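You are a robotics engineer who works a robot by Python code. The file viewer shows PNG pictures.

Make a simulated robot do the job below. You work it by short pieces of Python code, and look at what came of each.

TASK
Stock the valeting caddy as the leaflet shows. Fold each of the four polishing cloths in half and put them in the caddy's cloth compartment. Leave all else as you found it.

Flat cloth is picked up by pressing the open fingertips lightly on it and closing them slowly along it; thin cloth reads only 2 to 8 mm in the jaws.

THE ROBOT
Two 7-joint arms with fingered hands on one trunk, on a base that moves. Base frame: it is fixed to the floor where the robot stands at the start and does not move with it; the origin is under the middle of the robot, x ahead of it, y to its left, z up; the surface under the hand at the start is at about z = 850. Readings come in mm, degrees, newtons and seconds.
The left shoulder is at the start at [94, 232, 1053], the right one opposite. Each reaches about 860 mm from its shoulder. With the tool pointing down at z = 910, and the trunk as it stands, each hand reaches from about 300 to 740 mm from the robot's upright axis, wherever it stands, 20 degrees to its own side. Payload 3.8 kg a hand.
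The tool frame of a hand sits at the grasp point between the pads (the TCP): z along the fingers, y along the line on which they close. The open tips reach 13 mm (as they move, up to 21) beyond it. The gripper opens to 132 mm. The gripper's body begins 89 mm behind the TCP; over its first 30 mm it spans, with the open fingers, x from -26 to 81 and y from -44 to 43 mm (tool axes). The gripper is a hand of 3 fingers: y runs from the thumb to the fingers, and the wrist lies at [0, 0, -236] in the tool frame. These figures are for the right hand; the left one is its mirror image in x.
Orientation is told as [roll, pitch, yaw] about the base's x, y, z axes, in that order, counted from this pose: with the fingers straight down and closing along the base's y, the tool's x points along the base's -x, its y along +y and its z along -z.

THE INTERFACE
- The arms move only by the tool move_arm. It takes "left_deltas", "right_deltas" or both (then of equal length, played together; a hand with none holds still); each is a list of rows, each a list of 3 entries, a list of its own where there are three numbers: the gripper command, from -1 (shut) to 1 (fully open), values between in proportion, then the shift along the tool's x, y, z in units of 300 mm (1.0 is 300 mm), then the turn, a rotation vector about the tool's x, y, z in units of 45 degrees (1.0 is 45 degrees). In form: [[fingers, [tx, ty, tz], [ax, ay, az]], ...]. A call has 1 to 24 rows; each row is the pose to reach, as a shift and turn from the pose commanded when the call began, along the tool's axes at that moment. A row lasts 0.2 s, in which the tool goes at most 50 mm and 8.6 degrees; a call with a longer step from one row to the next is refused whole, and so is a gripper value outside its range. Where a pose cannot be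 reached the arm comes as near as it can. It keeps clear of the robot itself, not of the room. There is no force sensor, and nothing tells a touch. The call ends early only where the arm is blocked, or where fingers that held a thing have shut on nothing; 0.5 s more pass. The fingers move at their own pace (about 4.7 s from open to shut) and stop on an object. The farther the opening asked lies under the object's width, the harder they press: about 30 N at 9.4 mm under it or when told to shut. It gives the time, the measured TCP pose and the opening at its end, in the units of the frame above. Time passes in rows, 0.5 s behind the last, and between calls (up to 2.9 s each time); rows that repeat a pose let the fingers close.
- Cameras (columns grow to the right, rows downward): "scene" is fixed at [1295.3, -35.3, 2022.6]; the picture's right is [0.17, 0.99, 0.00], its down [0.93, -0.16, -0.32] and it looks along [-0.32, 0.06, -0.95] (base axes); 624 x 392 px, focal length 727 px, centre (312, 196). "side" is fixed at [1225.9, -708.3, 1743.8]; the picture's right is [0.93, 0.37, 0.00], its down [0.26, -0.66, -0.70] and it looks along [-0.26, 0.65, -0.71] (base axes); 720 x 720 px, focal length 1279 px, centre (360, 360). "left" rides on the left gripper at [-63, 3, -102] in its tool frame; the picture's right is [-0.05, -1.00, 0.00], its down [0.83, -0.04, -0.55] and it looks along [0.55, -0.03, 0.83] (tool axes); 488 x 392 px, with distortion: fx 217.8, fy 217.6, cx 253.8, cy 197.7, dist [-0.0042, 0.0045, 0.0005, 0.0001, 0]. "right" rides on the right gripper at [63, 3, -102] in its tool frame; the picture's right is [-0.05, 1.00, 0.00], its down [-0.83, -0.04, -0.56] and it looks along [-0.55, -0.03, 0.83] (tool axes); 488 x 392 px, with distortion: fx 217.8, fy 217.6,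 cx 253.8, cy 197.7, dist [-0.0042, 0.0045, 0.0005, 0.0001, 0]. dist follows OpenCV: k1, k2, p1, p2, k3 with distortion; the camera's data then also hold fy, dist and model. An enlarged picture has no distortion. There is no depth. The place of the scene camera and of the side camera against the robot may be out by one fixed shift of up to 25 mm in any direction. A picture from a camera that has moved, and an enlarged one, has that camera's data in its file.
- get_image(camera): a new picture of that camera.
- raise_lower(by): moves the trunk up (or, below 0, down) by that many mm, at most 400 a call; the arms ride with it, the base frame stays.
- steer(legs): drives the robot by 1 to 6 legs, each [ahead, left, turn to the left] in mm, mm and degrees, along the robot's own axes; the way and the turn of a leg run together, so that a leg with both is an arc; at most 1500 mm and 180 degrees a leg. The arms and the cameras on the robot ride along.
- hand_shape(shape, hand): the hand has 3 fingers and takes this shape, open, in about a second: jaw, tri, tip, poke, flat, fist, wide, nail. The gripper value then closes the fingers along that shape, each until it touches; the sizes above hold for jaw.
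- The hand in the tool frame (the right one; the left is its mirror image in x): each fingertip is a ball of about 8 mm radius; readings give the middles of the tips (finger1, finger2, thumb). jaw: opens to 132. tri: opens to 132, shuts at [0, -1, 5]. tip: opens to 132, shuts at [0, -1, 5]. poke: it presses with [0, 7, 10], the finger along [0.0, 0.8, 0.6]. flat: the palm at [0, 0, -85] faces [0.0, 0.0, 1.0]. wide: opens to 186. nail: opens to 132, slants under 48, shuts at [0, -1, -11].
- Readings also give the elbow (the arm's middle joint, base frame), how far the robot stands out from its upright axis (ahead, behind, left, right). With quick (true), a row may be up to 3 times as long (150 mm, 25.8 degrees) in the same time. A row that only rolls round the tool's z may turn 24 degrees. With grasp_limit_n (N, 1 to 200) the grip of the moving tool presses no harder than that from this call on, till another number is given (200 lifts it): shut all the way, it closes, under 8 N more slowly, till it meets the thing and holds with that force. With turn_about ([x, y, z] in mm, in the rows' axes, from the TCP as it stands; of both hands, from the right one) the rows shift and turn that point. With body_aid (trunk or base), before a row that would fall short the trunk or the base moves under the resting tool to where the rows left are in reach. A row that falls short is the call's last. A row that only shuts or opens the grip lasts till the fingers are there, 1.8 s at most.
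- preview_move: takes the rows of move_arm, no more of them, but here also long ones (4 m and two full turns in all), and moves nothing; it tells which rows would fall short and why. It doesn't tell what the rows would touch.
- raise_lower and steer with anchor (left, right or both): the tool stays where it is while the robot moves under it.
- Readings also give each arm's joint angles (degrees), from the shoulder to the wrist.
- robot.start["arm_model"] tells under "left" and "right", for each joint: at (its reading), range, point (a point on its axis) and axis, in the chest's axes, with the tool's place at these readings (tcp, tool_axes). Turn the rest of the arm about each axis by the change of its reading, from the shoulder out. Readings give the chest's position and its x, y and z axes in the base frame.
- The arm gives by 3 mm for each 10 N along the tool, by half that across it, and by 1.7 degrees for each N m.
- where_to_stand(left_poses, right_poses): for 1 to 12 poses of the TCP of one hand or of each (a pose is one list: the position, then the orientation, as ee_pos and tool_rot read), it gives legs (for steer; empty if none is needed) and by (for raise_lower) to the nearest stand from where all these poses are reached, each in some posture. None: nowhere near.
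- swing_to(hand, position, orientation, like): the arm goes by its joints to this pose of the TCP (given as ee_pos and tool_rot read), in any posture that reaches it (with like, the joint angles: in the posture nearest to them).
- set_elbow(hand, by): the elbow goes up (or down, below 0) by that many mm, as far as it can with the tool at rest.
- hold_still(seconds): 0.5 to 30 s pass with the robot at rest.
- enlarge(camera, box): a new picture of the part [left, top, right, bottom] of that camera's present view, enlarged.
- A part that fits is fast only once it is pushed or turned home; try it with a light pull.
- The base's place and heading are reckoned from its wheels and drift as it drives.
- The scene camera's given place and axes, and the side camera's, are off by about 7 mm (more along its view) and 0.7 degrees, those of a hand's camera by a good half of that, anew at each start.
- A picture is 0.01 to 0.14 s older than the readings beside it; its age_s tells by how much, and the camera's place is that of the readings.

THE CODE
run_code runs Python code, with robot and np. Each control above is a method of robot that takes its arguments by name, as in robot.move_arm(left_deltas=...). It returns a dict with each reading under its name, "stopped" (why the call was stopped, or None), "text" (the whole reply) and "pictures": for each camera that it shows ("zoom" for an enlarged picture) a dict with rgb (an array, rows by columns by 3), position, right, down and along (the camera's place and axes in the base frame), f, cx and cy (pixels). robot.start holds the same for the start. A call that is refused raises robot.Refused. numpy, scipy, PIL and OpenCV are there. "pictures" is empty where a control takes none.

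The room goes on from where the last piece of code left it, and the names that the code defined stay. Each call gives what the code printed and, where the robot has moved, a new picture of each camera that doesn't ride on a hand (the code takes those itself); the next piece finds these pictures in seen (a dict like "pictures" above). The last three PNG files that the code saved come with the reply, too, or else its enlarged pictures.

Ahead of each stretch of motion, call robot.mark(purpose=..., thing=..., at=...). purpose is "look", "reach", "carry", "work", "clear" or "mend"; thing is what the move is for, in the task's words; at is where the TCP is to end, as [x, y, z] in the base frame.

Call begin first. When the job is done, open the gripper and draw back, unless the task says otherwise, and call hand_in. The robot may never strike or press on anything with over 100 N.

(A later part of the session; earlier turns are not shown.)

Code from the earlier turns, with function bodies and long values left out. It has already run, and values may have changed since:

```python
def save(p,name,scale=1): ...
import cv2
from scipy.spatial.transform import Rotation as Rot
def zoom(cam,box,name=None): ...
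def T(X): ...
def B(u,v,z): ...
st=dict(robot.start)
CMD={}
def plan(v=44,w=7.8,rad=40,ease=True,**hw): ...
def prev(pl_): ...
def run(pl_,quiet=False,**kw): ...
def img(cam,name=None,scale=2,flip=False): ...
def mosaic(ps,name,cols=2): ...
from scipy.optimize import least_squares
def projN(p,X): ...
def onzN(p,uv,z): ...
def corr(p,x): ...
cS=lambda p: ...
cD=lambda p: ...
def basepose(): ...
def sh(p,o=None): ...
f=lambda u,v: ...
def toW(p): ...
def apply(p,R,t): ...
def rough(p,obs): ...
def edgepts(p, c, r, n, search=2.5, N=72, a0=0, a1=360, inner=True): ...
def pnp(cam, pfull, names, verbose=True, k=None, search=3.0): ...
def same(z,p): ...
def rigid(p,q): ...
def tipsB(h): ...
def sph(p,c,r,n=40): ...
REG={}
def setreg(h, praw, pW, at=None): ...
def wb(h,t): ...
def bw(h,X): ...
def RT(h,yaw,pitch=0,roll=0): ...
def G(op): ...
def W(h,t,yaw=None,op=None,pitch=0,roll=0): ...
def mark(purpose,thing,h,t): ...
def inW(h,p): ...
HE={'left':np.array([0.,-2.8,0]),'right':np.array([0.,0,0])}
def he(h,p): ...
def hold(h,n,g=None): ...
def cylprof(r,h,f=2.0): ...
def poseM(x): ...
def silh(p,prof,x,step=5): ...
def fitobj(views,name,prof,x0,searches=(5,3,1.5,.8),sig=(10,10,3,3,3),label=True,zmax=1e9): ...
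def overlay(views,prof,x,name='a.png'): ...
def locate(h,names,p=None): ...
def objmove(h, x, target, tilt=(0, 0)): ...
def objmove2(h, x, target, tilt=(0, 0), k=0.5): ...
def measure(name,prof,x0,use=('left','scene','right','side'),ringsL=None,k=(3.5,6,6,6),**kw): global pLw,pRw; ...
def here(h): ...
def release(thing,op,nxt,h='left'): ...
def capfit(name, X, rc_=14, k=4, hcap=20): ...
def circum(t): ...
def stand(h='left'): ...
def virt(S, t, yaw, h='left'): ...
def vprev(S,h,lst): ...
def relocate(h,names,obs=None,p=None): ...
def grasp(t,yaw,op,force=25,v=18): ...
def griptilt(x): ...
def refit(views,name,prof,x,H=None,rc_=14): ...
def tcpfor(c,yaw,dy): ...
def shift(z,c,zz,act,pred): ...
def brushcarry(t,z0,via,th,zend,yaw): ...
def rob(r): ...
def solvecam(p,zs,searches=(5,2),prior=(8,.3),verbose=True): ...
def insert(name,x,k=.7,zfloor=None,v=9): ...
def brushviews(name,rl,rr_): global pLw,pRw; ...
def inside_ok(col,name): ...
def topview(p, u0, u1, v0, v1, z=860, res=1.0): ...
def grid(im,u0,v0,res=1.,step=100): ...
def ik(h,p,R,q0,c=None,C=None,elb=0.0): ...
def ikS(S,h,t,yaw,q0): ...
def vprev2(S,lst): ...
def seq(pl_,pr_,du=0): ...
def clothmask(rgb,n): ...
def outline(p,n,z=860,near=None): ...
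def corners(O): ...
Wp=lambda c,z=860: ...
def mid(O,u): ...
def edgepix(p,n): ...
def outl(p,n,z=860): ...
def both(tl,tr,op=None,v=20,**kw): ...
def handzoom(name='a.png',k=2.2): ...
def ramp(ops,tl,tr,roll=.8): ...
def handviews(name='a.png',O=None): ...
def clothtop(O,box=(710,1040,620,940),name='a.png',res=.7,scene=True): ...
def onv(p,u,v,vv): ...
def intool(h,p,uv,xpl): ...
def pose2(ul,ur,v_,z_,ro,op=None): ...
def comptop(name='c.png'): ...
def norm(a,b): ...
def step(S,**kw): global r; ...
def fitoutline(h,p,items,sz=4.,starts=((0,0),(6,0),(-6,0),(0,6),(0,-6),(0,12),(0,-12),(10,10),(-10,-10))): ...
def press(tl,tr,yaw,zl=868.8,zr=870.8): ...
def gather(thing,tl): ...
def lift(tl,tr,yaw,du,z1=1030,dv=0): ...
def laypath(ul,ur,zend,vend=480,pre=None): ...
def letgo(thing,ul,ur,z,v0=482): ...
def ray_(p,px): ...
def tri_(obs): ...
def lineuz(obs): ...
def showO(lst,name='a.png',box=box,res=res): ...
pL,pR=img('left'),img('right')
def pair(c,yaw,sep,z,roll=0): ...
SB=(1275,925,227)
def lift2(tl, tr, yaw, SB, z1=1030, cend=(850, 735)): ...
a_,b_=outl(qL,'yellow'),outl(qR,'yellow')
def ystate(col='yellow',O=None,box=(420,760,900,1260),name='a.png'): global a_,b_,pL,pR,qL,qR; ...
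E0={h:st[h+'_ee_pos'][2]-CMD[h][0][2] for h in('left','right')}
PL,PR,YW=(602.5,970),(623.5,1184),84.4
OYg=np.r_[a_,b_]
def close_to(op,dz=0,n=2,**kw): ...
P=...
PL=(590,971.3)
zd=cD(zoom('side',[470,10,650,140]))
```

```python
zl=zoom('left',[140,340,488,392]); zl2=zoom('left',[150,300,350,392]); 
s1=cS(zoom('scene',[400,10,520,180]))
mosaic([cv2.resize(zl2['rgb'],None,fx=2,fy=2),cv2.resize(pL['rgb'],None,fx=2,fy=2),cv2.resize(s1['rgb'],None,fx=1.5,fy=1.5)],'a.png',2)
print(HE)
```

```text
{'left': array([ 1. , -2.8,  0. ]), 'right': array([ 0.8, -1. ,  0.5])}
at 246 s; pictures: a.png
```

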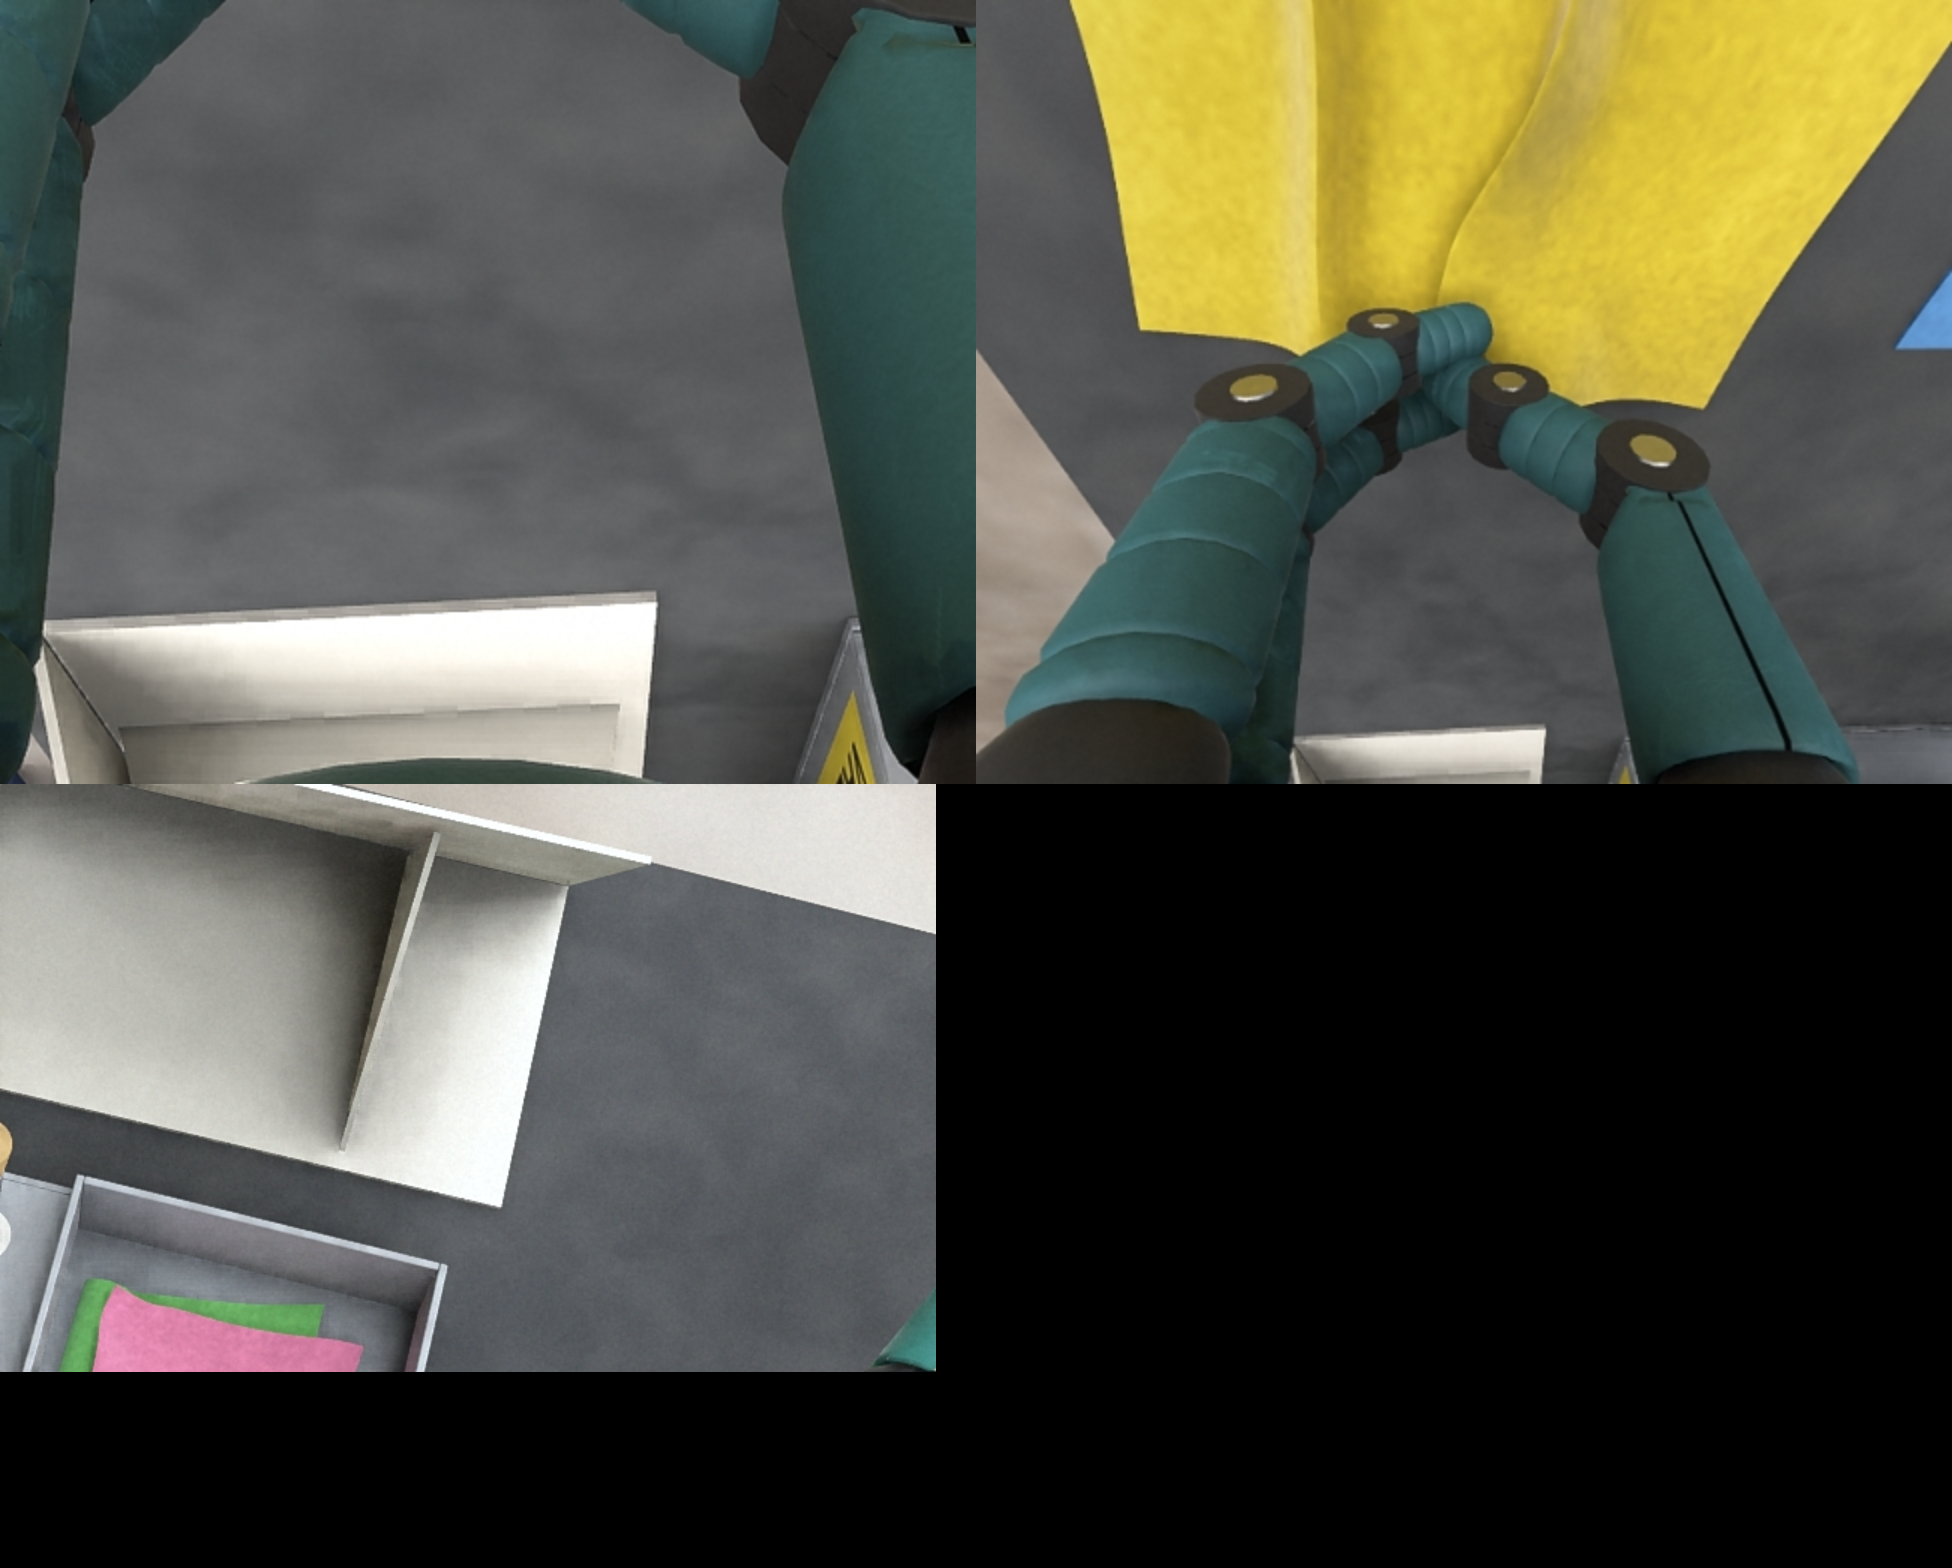

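```python
z2=inW('left',he('left',zl2)); qL=inW('left',he('left',pL))
XA=onzN(s1,np.array([(501,423)])/1.5,861.5)[0]; XB=onzN(s1,np.array([(567,101)])/1.5,861.5)[0]
Y1=onzN(zd,np.array([(68,166)]),860)[0]; Y2=onzN(zd,np.array([(469,489)]),860)[0]; BC=B(741,953,860)
print(T(XA),T(XB),T(Y1),T(Y2))
ob=[(z2,XA,(657/2,602/2)),(z2,XB,(47/2,631/2)),(qL,Y1,(82,164.5)),(qL,Y2,(364,204)),(qL,BC,(460.5,174.5))]
def f_(x): return np.concatenate([(projN(corr(p,x),X)[0]-px)/p['f']*218 for p,X,px in ob])
s=least_squares(f_,np.zeros(6)); print(T(s.x[:3]),'rot about u,v,z',T(s.x[3:]),s.fun)
print(np.degrees(Rot.from_matrix(REG['left'][0]).as_rotvec()),np.degrees(Rot.from_matrix(REG['right'][0]).as_rotvec()))
```

```text
[626.8 640.8 861.5] [436.  639.1 861.5] [475.9 975.3 860. ] [677.6 930.3 860. ]
[-3.1 -1.  -0.1] rot about u,v,z [ 0.5 -0.5  0.2] [ 1.3  0.   0.1 -0.2 -0.4 -0.7  0.6  0.5 -0.8  0.4]
[ 0.   0.  -2.6] [ 0.   0.  -3.4]
at 246 s; pictures: none, as the robot has not moved
```

```python
mark('mend','draw the yellow polishing cloth flat','left',(715,964,870))
DL=(660,964)
P={'left':[W('left',(*PL,897),YW,17,0,-.4)]}
r=run(P,quiet=True)
P=plan(left=[W('left',(PL[0]+10,PL[1],905),YW,17,0,0),W('left',(DL[0]-4,DL[1],900),YW,17,0,.8),W('left',(*DL,880),YW,17,0,.8)],v=22,rad=15)
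P['left']+=[W('left',(*DL,873),YW,17,0,.8),W('left',(*DL,868.8),YW,17,0,.8)]
r=run(P); print('give',round(st['left_ee_pos'][2]-CMD['left'][0][2]-E0['left'],1))
ystate(O=OYg,box=(420,800,900,1260))
```

```text
left err [ 0.9 -0.4  2.2] [0.4 0.  0.1]
t 248.7 stopped None base [1484.7, 344.9, 149.6] chest [1443.4, 369.9, 1037.0] trunk [-337.0, 145.0]
  left [948.3, 610.0, 870.7] [1.0, -0.3, 62.5] open 17.7 q [124.7, 41.9, -79.5, 72.7, -81.4, 90.5, -118.7] elb [985.9, 310.0, 1095.9]
  right [998.2, 825.7, 858.5] [0.7, 0.1, 63.4] open 7.8 q [122.4, 48.0, -83.2, 57.9, 99.8, -89.3, 32.6] elb [1299.9, 827.1, 1090.1]
give 2.4
[[-11.9, 16.4, 5.5], [11.7, 16.0, 4.9], [-0.4, -16.7, 4.3]] [[12.0, 8.2, 3.6], [-12.4, 7.3, 2.5], [-0.5, -5.7, 1.1]]
at 249 s; pictures: scene, side, a.png
```

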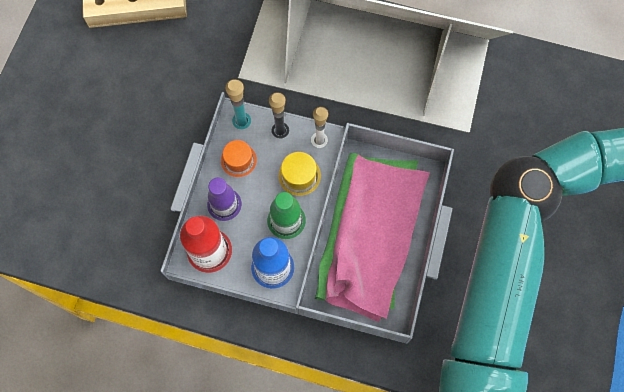

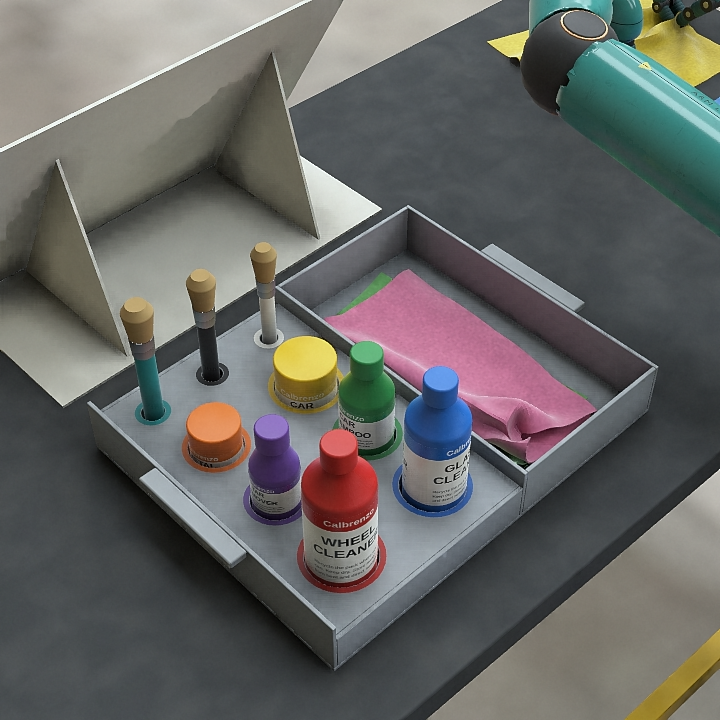

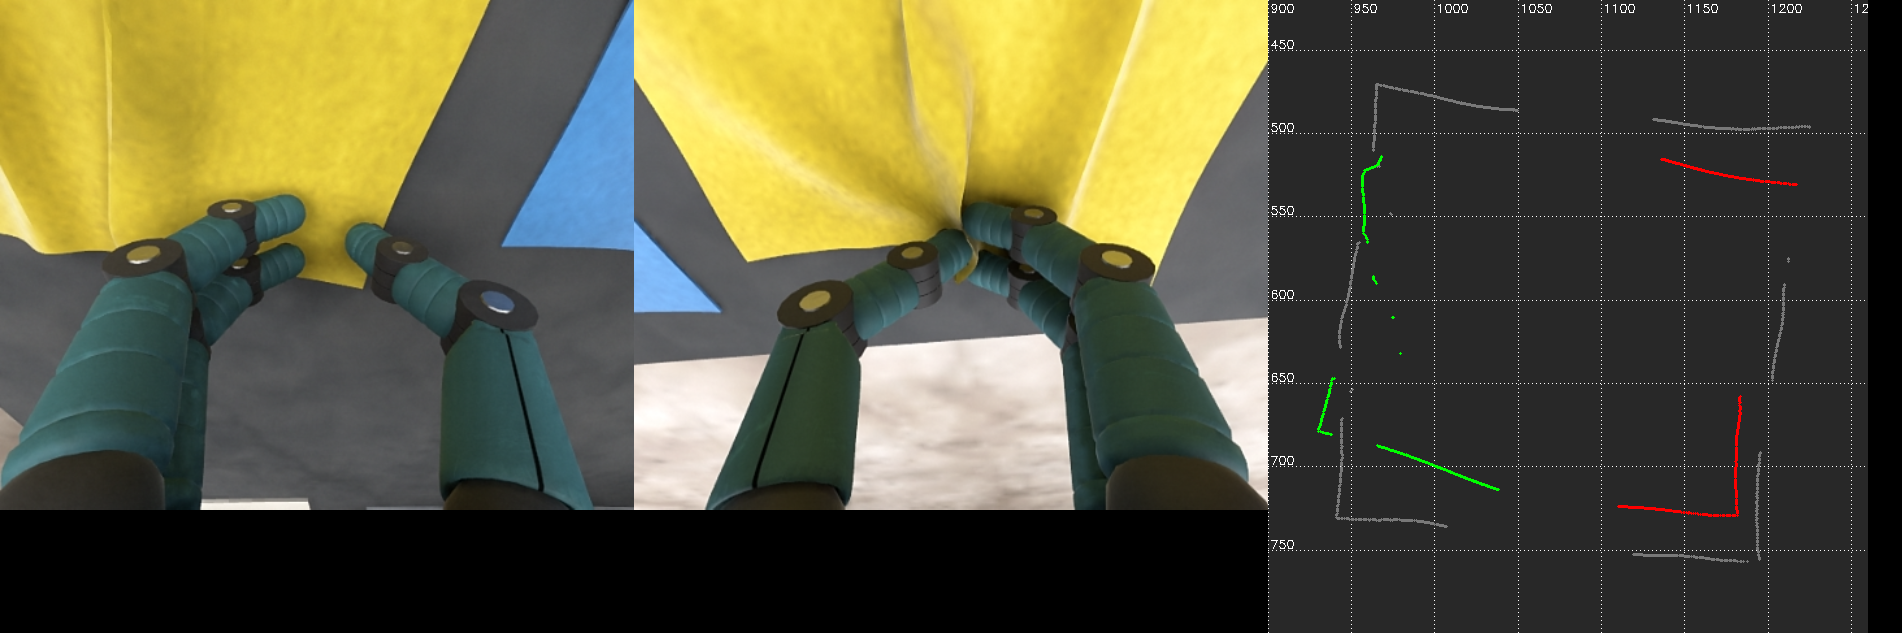

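```python
P={'left':[W('left',(DL[0]+55*s,DL[1]+8*s,868.8),YW,17,0,.8) for s in(.08,.24,.42,.6,.78,.92,1)]}
PL=(598,977)
r=run(P,quiet=True)
mark('reach','yellow polishing cloth','left',(*PL,870))
P=plan(left=[W('left',(714,972,893),YW,24,0,.8),W('left',(*PL,897),YW,44,0,.8)],v=26,rad=20)
r=run(P); E0['left']=st['left_ee_pos'][2]-CMD['left'][0][2]
ystate(O=OYg,box=(420,800,900,1260))
for O_ in(a_,b_): print(corners(O_).round(1))
zd=cD(zoom('side',[470,10,650,140])); save(zd,'b.png')
```

```text
left err [ 0.1 -0.1 -0. ] [ 0.2 -0.1  0. ]
t 252.5 stopped None base [1484.7, 344.9, 149.6] chest [1443.1, 370.1, 1037.0] trunk [-337.0, 145.0]
  left [894.9, 645.6, 896.7] [0.8, -0.2, 62.4] open 43.1 q [127.9, 29.9, -78.8, 42.5, -82.4, 95.0, -136.1] elb [1019.0, 371.9, 1099.0]
  right [998.1, 825.7, 858.4] [0.7, 0.1, 63.4] open 7.8 q [122.5, 48.0, -83.2, 57.9, 99.8, -89.4, 32.6] elb [1299.9, 827.1, 1090.1]
[[-12.2, 29.4, 5.4], [11.9, 30.6, 4.8], [-0.3, -31.2, 3.7]] [[12.0, 8.2, 3.6], [-12.4, 7.3, 2.5], [-0.5, -5.7, 1.1]]
[[ 475.7  974.2]
 [ 500.9 1062.3]
 [ 732.  1014.3]
 [ 730.7  942.3]]
[[ 515.2 1135.9]
 [ 530.7 1216.5]
 [ 729.1 1181.8]
 [ 724.1 1110.4]]
at 253 s; pictures: scene, side, a.png, b.png
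```

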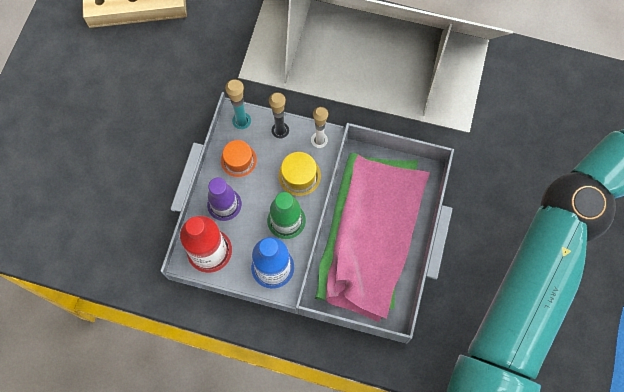

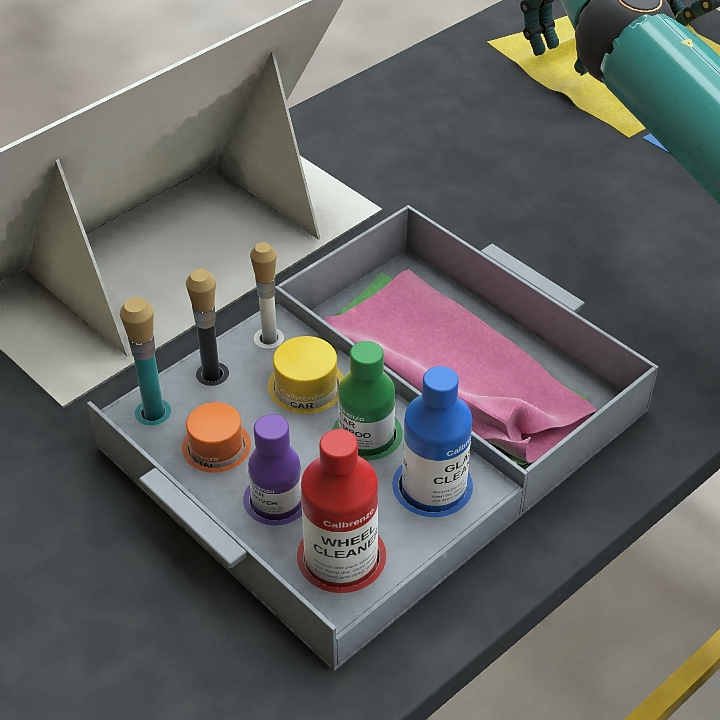

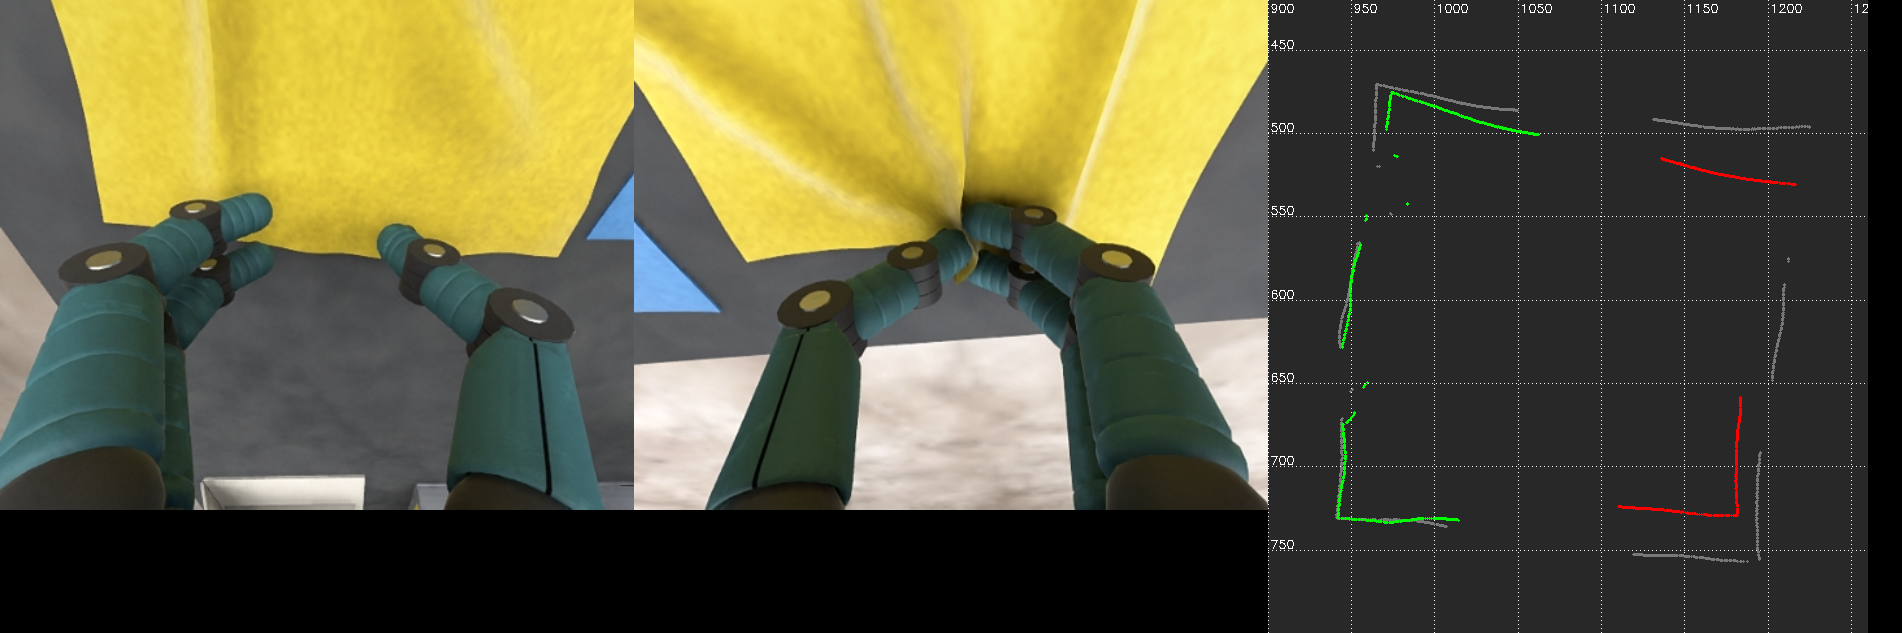

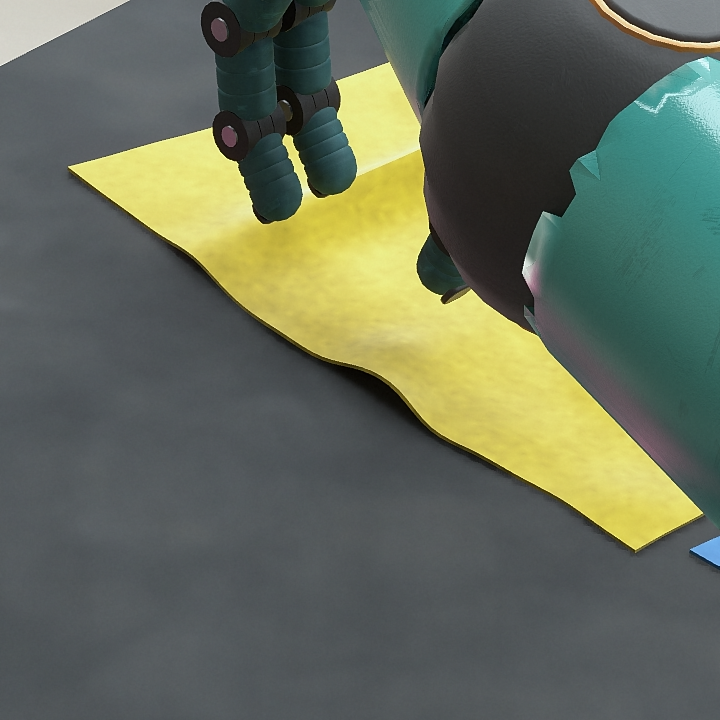

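```python
PL=(597.5,974.5); OYg=np.r_[a_,b_]
r=run(plan(left=[W('left',(*PL,880),YW,None,0,.8),W('left',(*PL,869.6),YW,None,0,.8)],v=9,rad=0)); print('give',round(st['left_ee_pos'][2]-CMD['left'][0][2]-E0['left'],1))
robot.mark(purpose='work',thing='fold the yellow polishing cloth',at=wb('left',(*PL,870)).round(1).tolist())
ops=[(40,0),(36,0),(32,0),(28,0),(24,0),(20,.2),(16,.5),(12,.8),(0,1.2),(0,1.2)]
r=run({'left':[(CMD['left'][0]-[0,0,dz],CMD['left'][1],G(o)) for o,dz in ops]},grasp_limit_n=20)
ystate(O=OYg,box=(420,800,900,1260))
for O_ in(a_,b_): print(corners(O_).round(1))
zd=cD(zoom('side',[470,10,650,140])); save(zd,'b.png')
```

```text
left err [ 0.1 -0.1  2.2] [0.4 0.1 0.1]
t 253.8 stopped None base [1484.7, 344.9, 149.6] chest [1443.3, 370.0, 1037.0] trunk [-337.0, 145.0]
  left [893.5, 643.4, 871.5] [1.1, -0.3, 62.5] open 43.4 q [125.5, 30.9, -79.3, 45.6, -83.3, 92.4, -134.8] elb [1013.0, 366.0, 1087.0]
  right [998.3, 825.7, 858.5] [0.7, 0.1, 63.4] open 7.8 q [122.4, 48.0, -83.2, 57.9, 99.8, -89.4, 32.6] elb [1299.9, 827.1, 1090.1]
give 2.2
left err [0.1 0.1 2.8] [0.4 0.1 0.1]
t 256.3 stopped None base [1484.7, 344.9, 149.6] chest [1443.4, 369.8, 1037.0] trunk [-337.0, 145.0]
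  left [893.5, 643.6, 870.9] [1.1, -0.3, 62.5] open 10.8 q [125.5, 30.7, -79.3, 45.3, -83.3, 92.4, -134.9] elb [1013.0, 366.0, 1086.1]
  right [998.2, 825.6, 858.5] [0.7, 0.1, 63.4] open 7.8 q [122.4, 48.0, -83.2, 57.9, 99.8, -89.3, 32.6] elb [1299.9, 827.1, 1090.1]
[[-12.1, 7.8, 2.4], [12.1, 7.7, 3.2], [0.0, -6.1, 0.9]] [[12.0, 8.2, 3.6], [-12.4, 7.3, 2.5], [-0.5, -5.7, 1.1]]
[[ 492.2  967.7]
 [ 508.8 1055.4]
 [ 718.8  993.9]
 [ 709.3  934.1]]
[[ 517.9 1130.1]
 [ 529.8 1228.4]
 [ 729.2 1181.7]
 [ 724.1 1110.3]]
at 256 s; pictures: scene, side, a.png, b.png
```

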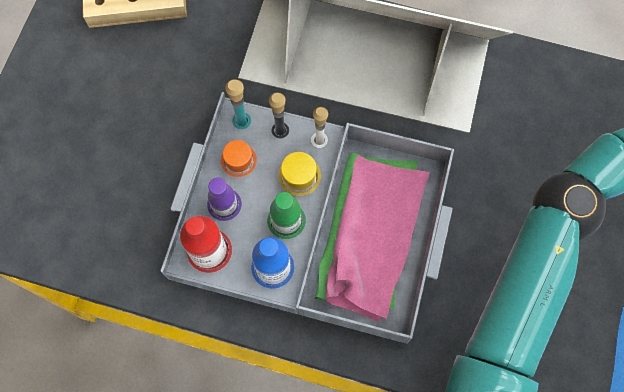

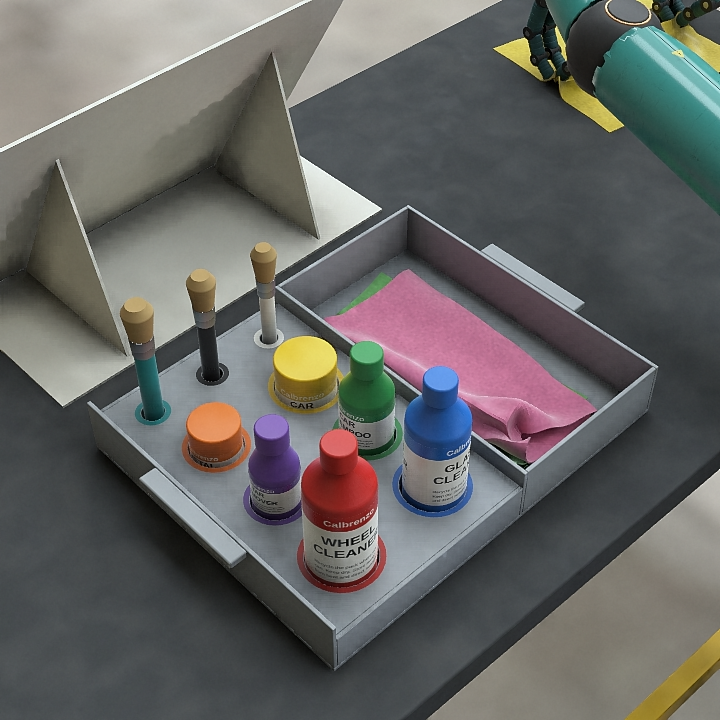

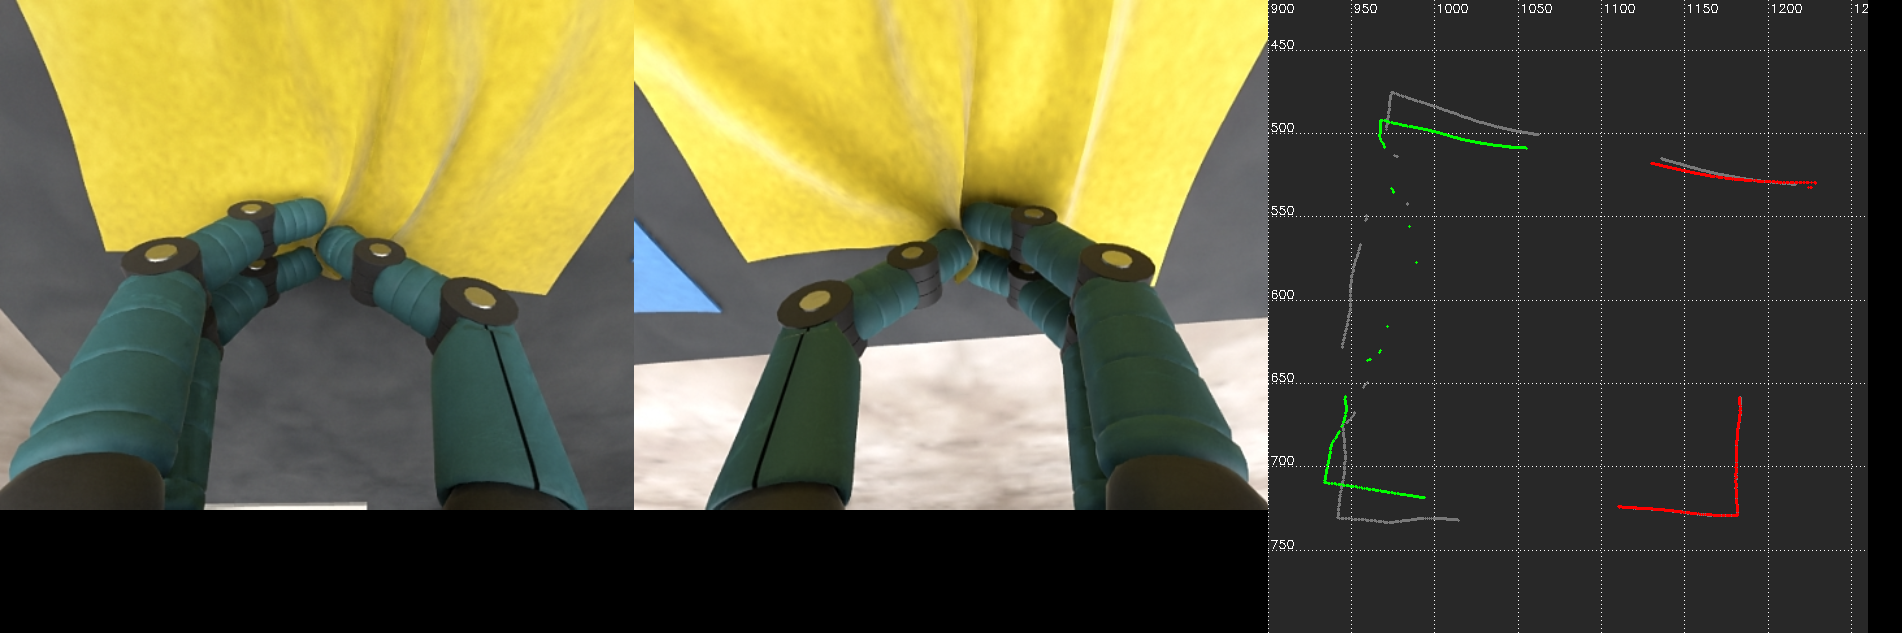

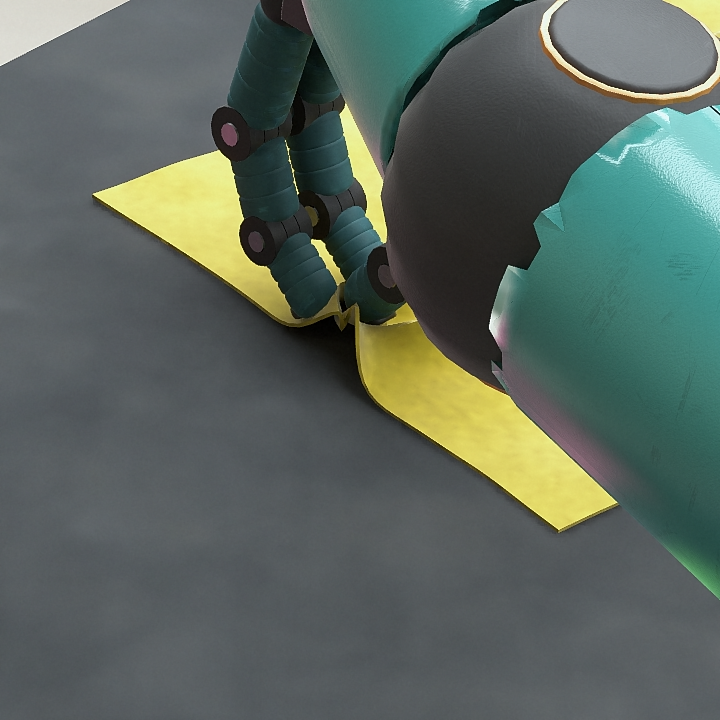

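```python
PR=(623.5,1184)
P=lift2(PL,PR,83.2,SB)
rr=prev(P)
if 'every row' in rr['text']:
    robot.mark(purpose='work',thing='fold the yellow polishing cloth',at=np.round(P['left'][-1][0],1).tolist())
    r=run(P); print(st['left_fingertips'],st['right_fingertips'])
    handviews('a.png')
```

```text
carry pose [ 860. 1161.] 125
19 rows; every row is in reach
left fingertips at the last pose, as now bent (base frame): [[1219.0, 625.0, 1027.0], [1225.0, 602.0, 1027.0], [1236.0, 616.0, 1030.0]]
right fingertips at the last pose, as now bent (base frame): [[1181.0, 809.0, 1013.0], [1176.0, 832.0, 1013.0], [1190.0, 823.0, 1015.0]]
left err [ 0.4 -0.7 -0. ] [ 0.  -0.2 -0.1]
right err [ 0.5 -0.2 -0. ] [-0.1 -0.2  0. ]
t 260.6 stopped None base [1484.7, 344.9, 149.6] chest [1442.8, 370.3, 1035.8] trunk [-337.0, 145.0]
  left [1230.0, 614.5, 1029.7] [-0.2, 0.0, 102.5] open 3.1 q [149.6, 30.6, -72.4, 91.4, -59.1, 96.1, -39.8] elb [1069.0, 366.1, 1218.9]
  right [1185.9, 822.0, 1016.2] [-0.2, 0.1, 103.4] open 7.1 q [134.5, 80.2, -75.7, 97.1, 112.3, -105.7, 6.1] elb [1462.0, 891.0, 1162.1]
[[-11.6, 6.2, 4.1], [11.7, 7.1, 4.2], [-0.6, -5.2, 1.1]] [[12.0, 6.5, 3.2], [-12.4, 7.3, 2.5], [-0.5, -5.7, 1.1]]
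at 261 s; pictures: scene, side, a.png
```

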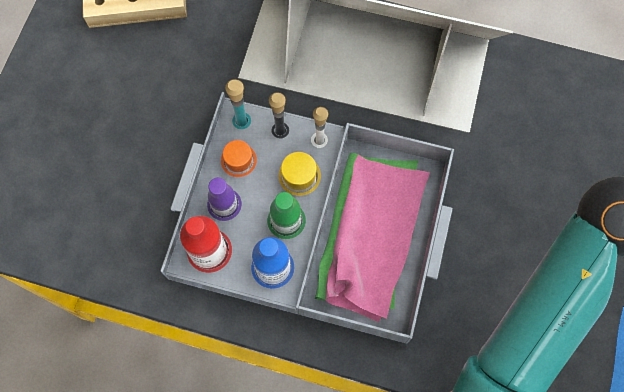

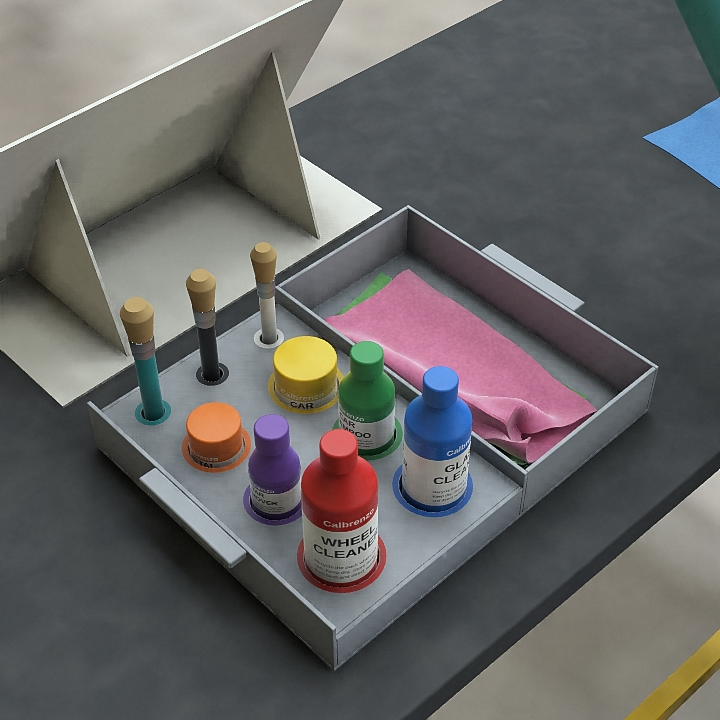

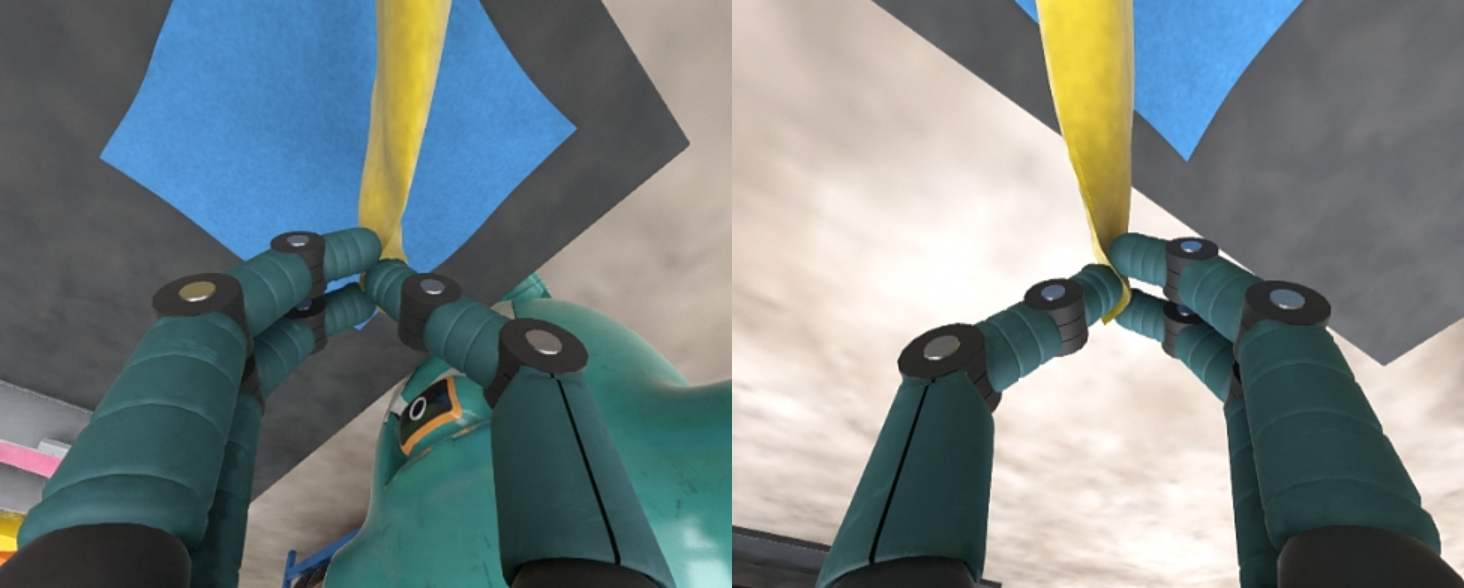

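```python
pL,pR=img('left'),img('right'); qL=inW('left',he('left',pL)); qR=inW('right',he('right',pR))
OBl,OBr=outl(qL,'blue'),outl(qR,'blue')
print([T(onzN(qL,np.array([px])/1.5,860)[0]).round() for px in[(100,157),(577,128),(361,331)]],T(onzN(qR,np.array([(1187-732,161)])/1.5,860)[0]).round())
mark('carry','folded yellow polishing cloth to the cloth compartment','left',(956,480,894))
step(SB); print(here('left'),here('right'))
handviews('a.png')
zd=cD(zoom('side',[420,0,720,300])); zs=cS(zoom('scene',[420,100,624,340])); mosaic([zd['rgb'],cv2.resize(zs['rgb'],None,fx=1.5,fy=1.5)],'b.png')
```

```text
[array([743., 953., 860.]), array([1020., 1189.,  860.]), array([1006.,  933.,  860.])] [ 757. 1209.  860.]
leg [-19.   0.  55.] clear 185.6200423940861
t 264.0 stopped None base [1501.8, 343.4, -154.2] chest [1458.6, 322.7, 1035.6] trunk [-336.0, 145.0]
  left [1137.3, 280.4, 1029.6] [0.1, 0.1, 158.8] open 2.8 q [149.7, 30.4, -72.5, 91.2, -59.2, 96.4, -39.8] elb [1254.8, 9.9, 1218.9]
  right [940.3, 358.4, 1016.5] [-0.2, 0.1, 159.7] open 4.7 q [134.5, 80.2, -75.7, 97.0, 112.3, -105.8, 6.2] elb [1036.1, 625.9, 1162.1]
(np.float64(1274.036391810885), np.float64(924.1854667444558), np.float64(227.80461945999116))
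[ 959.7  729.2 1029.9] [ 739.2  726.9 1030.3]
at 265 s; pictures: scene, side, a.png, b.png
```

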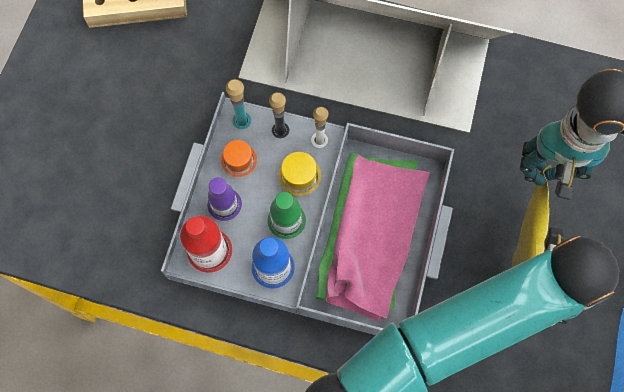

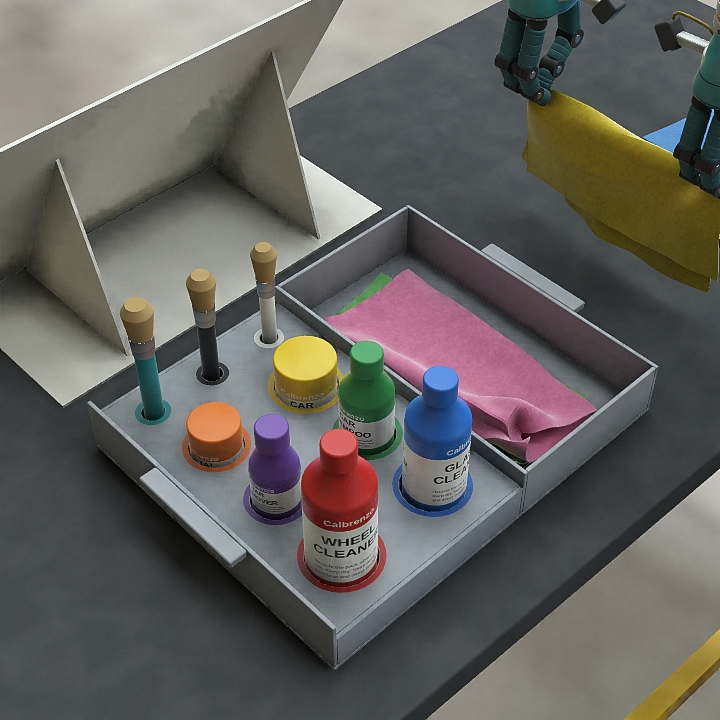

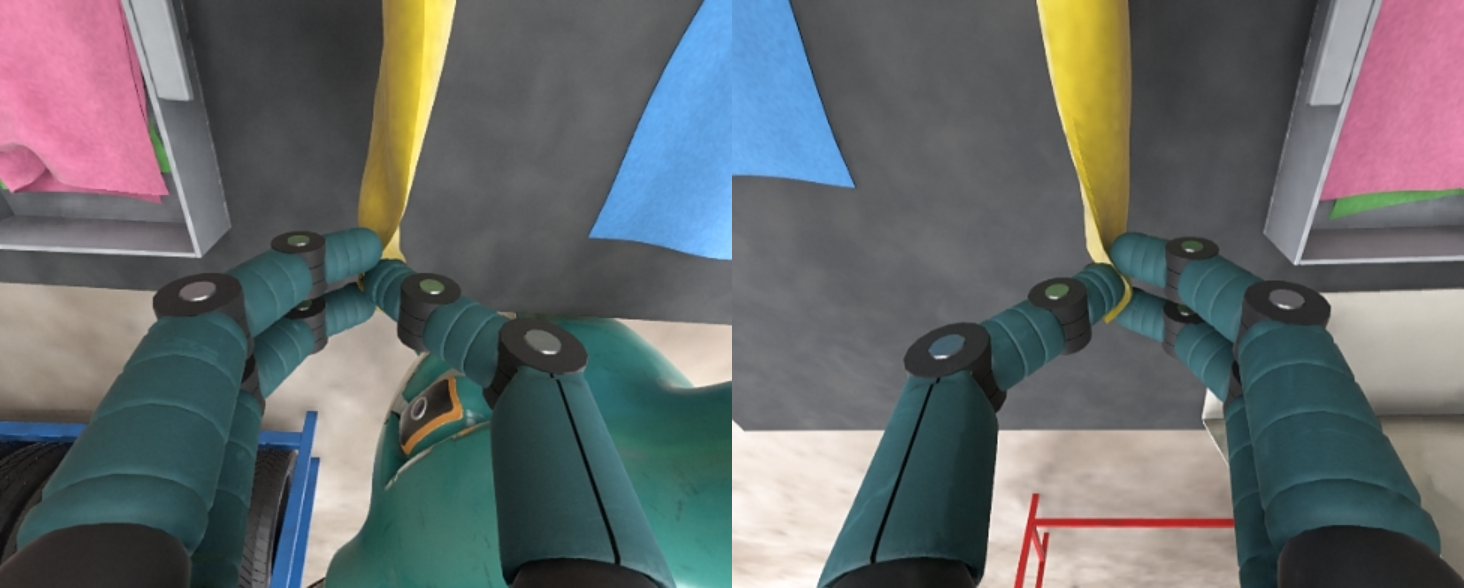

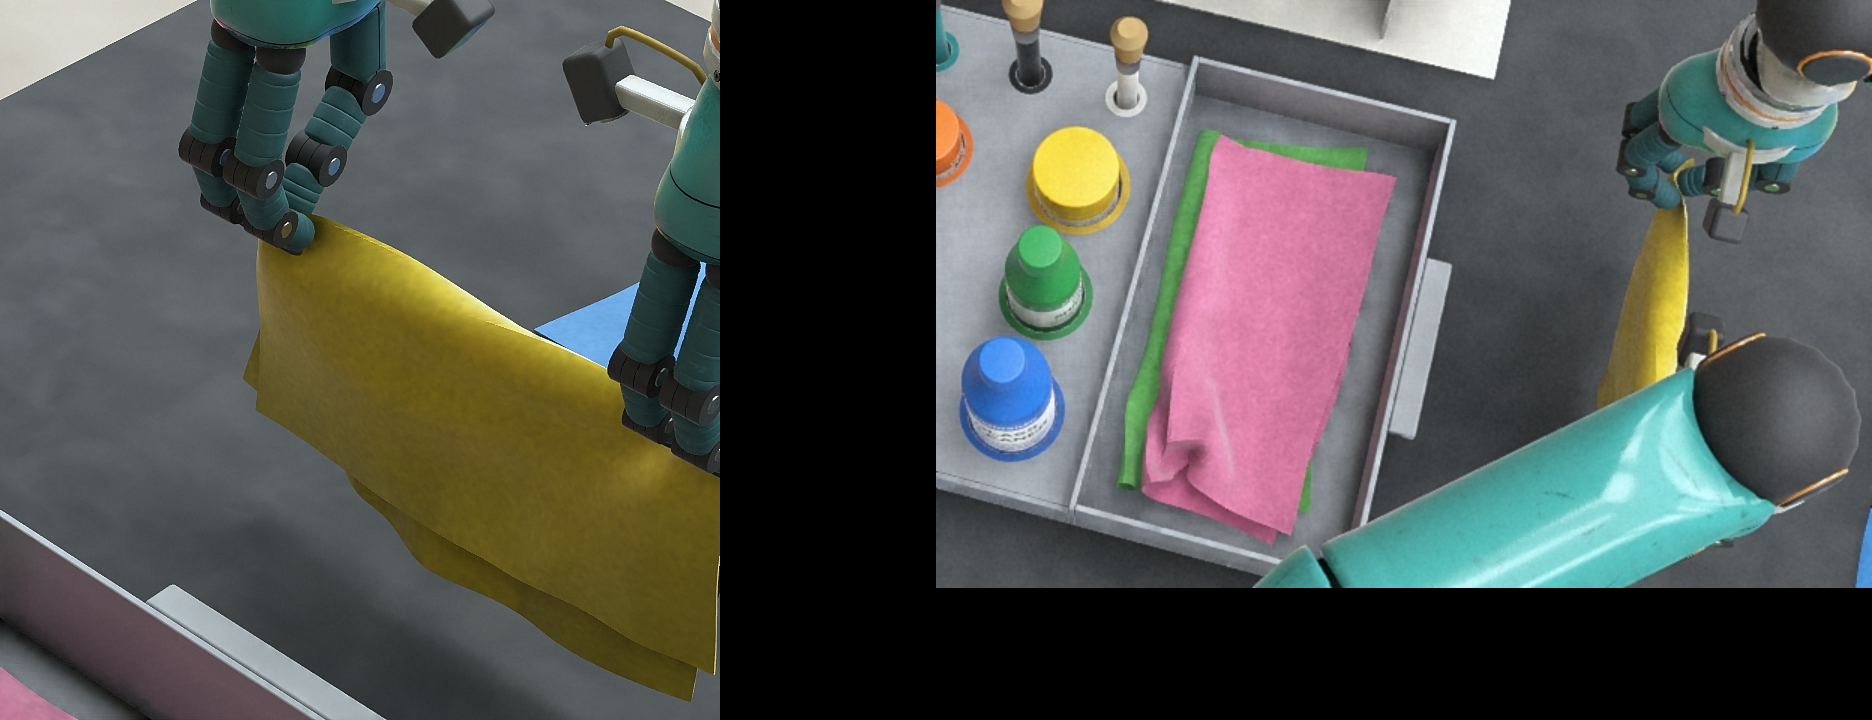

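```python
pL,pR=img('left'),img('right')
pk=T(onzN(zs,np.array([(1396-936,177)])/1.5,866)[0]); gk=T(onzN(zs,np.array([(1368-936,149)])/1.5,864)[0]); print(pk,gk)
RL=rough(he('left',pL),[(B(1008.8,613.9,916.5),np.array((197,257))/1.5),(B(1003,934,860),np.array((590,237))/1.5),(B(981.2,574.2,866),np.array((167,195))/1.5),(B(963,583,863.4),np.array((171,170))/1.5),(B(1008.8,613.9,858),np.array((231,227))/1.5)])
RR_=rough(he('right',pR),[(B(691,613,916),np.array((563,264))/1.5),(B(741,953,860),np.array((123,187))/1.5),(B(*pk),np.array((589,200))/1.5),(B(*gk),np.array((599,219))/1.5),(B(691,613,858),np.array((533,231))/1.5)])
print('before',here('left'),here('right'),REG['left'][1][2],REG['right'][1][2])
REG['left'],REG['right']=RL,RR_
print('after',here('left'),here('right'),REG['left'][1][2],REG['right'][1][2],stand(),np.linalg.norm((CMD['left'][0]-CMD['right'][0])[:2]))
```

```text
[719.7 588.6 866. ] [703.5 565.4 864. ]
rough [43.6  0.8 -0.9 -3.7] 1.9693025776796844
rough [43.9  6.3  7.9 -3.2] 6.363085653982296
before [ 959.7  729.2 1029.9] [ 739.2  726.9 1030.3] 0.27614394589988933 13.77199639851699
after [ 956.8  743.3 1028.7] [ 743.   744.8 1024.4] -0.9039844912408626 7.878477308933952 (np.float64(1274.648612268679), np.float64(932.481404299615), np.float64(-133.25344312741092)) 211.87968283910564
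at 265 s; pictures: none, as the robot has not moved
```

```python
obR=[(B(691,613,916),np.array((563,264))/1.5),(B(741,953,860),np.array((123,187))/1.5),(B(*pk),np.array((589,200))/1.5),(B(*gk),np.array((599,219))/1.5),(B(691,613,858),np.array((533,231))/1.5)]
q=inW('right',he('right',pR)); print([(projN(q,X)[0]-px).round(1) for X,px in obR])
zr_=zoom('right',[330,40,488,200]); q2=inW('right',he('right',zr_)); im=cv2.resize(zr_['rgb'],None,fx=2,fy=2)
for X,px in obR:
    x_,y_=projN(q2,X)[0]*2; cv2.circle(im,(int(x_),int(y_)),3,(255,0,0),-1)
mosaic([im,cv2.resize(zs['rgb'][:200,100:400],None,fx=3,fy=3)],'a.png')
print(T(onzN(zs,np.array([(1456-936,120)])/1.5,916.5)[0]),T(onzN(zs,np.array([(1451-936,264),(1415-936,439)])/1.5,916.5)[0]))
```

```text
[array([ 3.3, -0.5]), array([-0.3, -0.3]), array([-6.4,  0.6]), array([ 1.1, -0.2]), array([2.2, 0.5])]
[689.7 615.2 916.5] [790.4 632.2 916.5]
at 265 s; pictures: a.png
```

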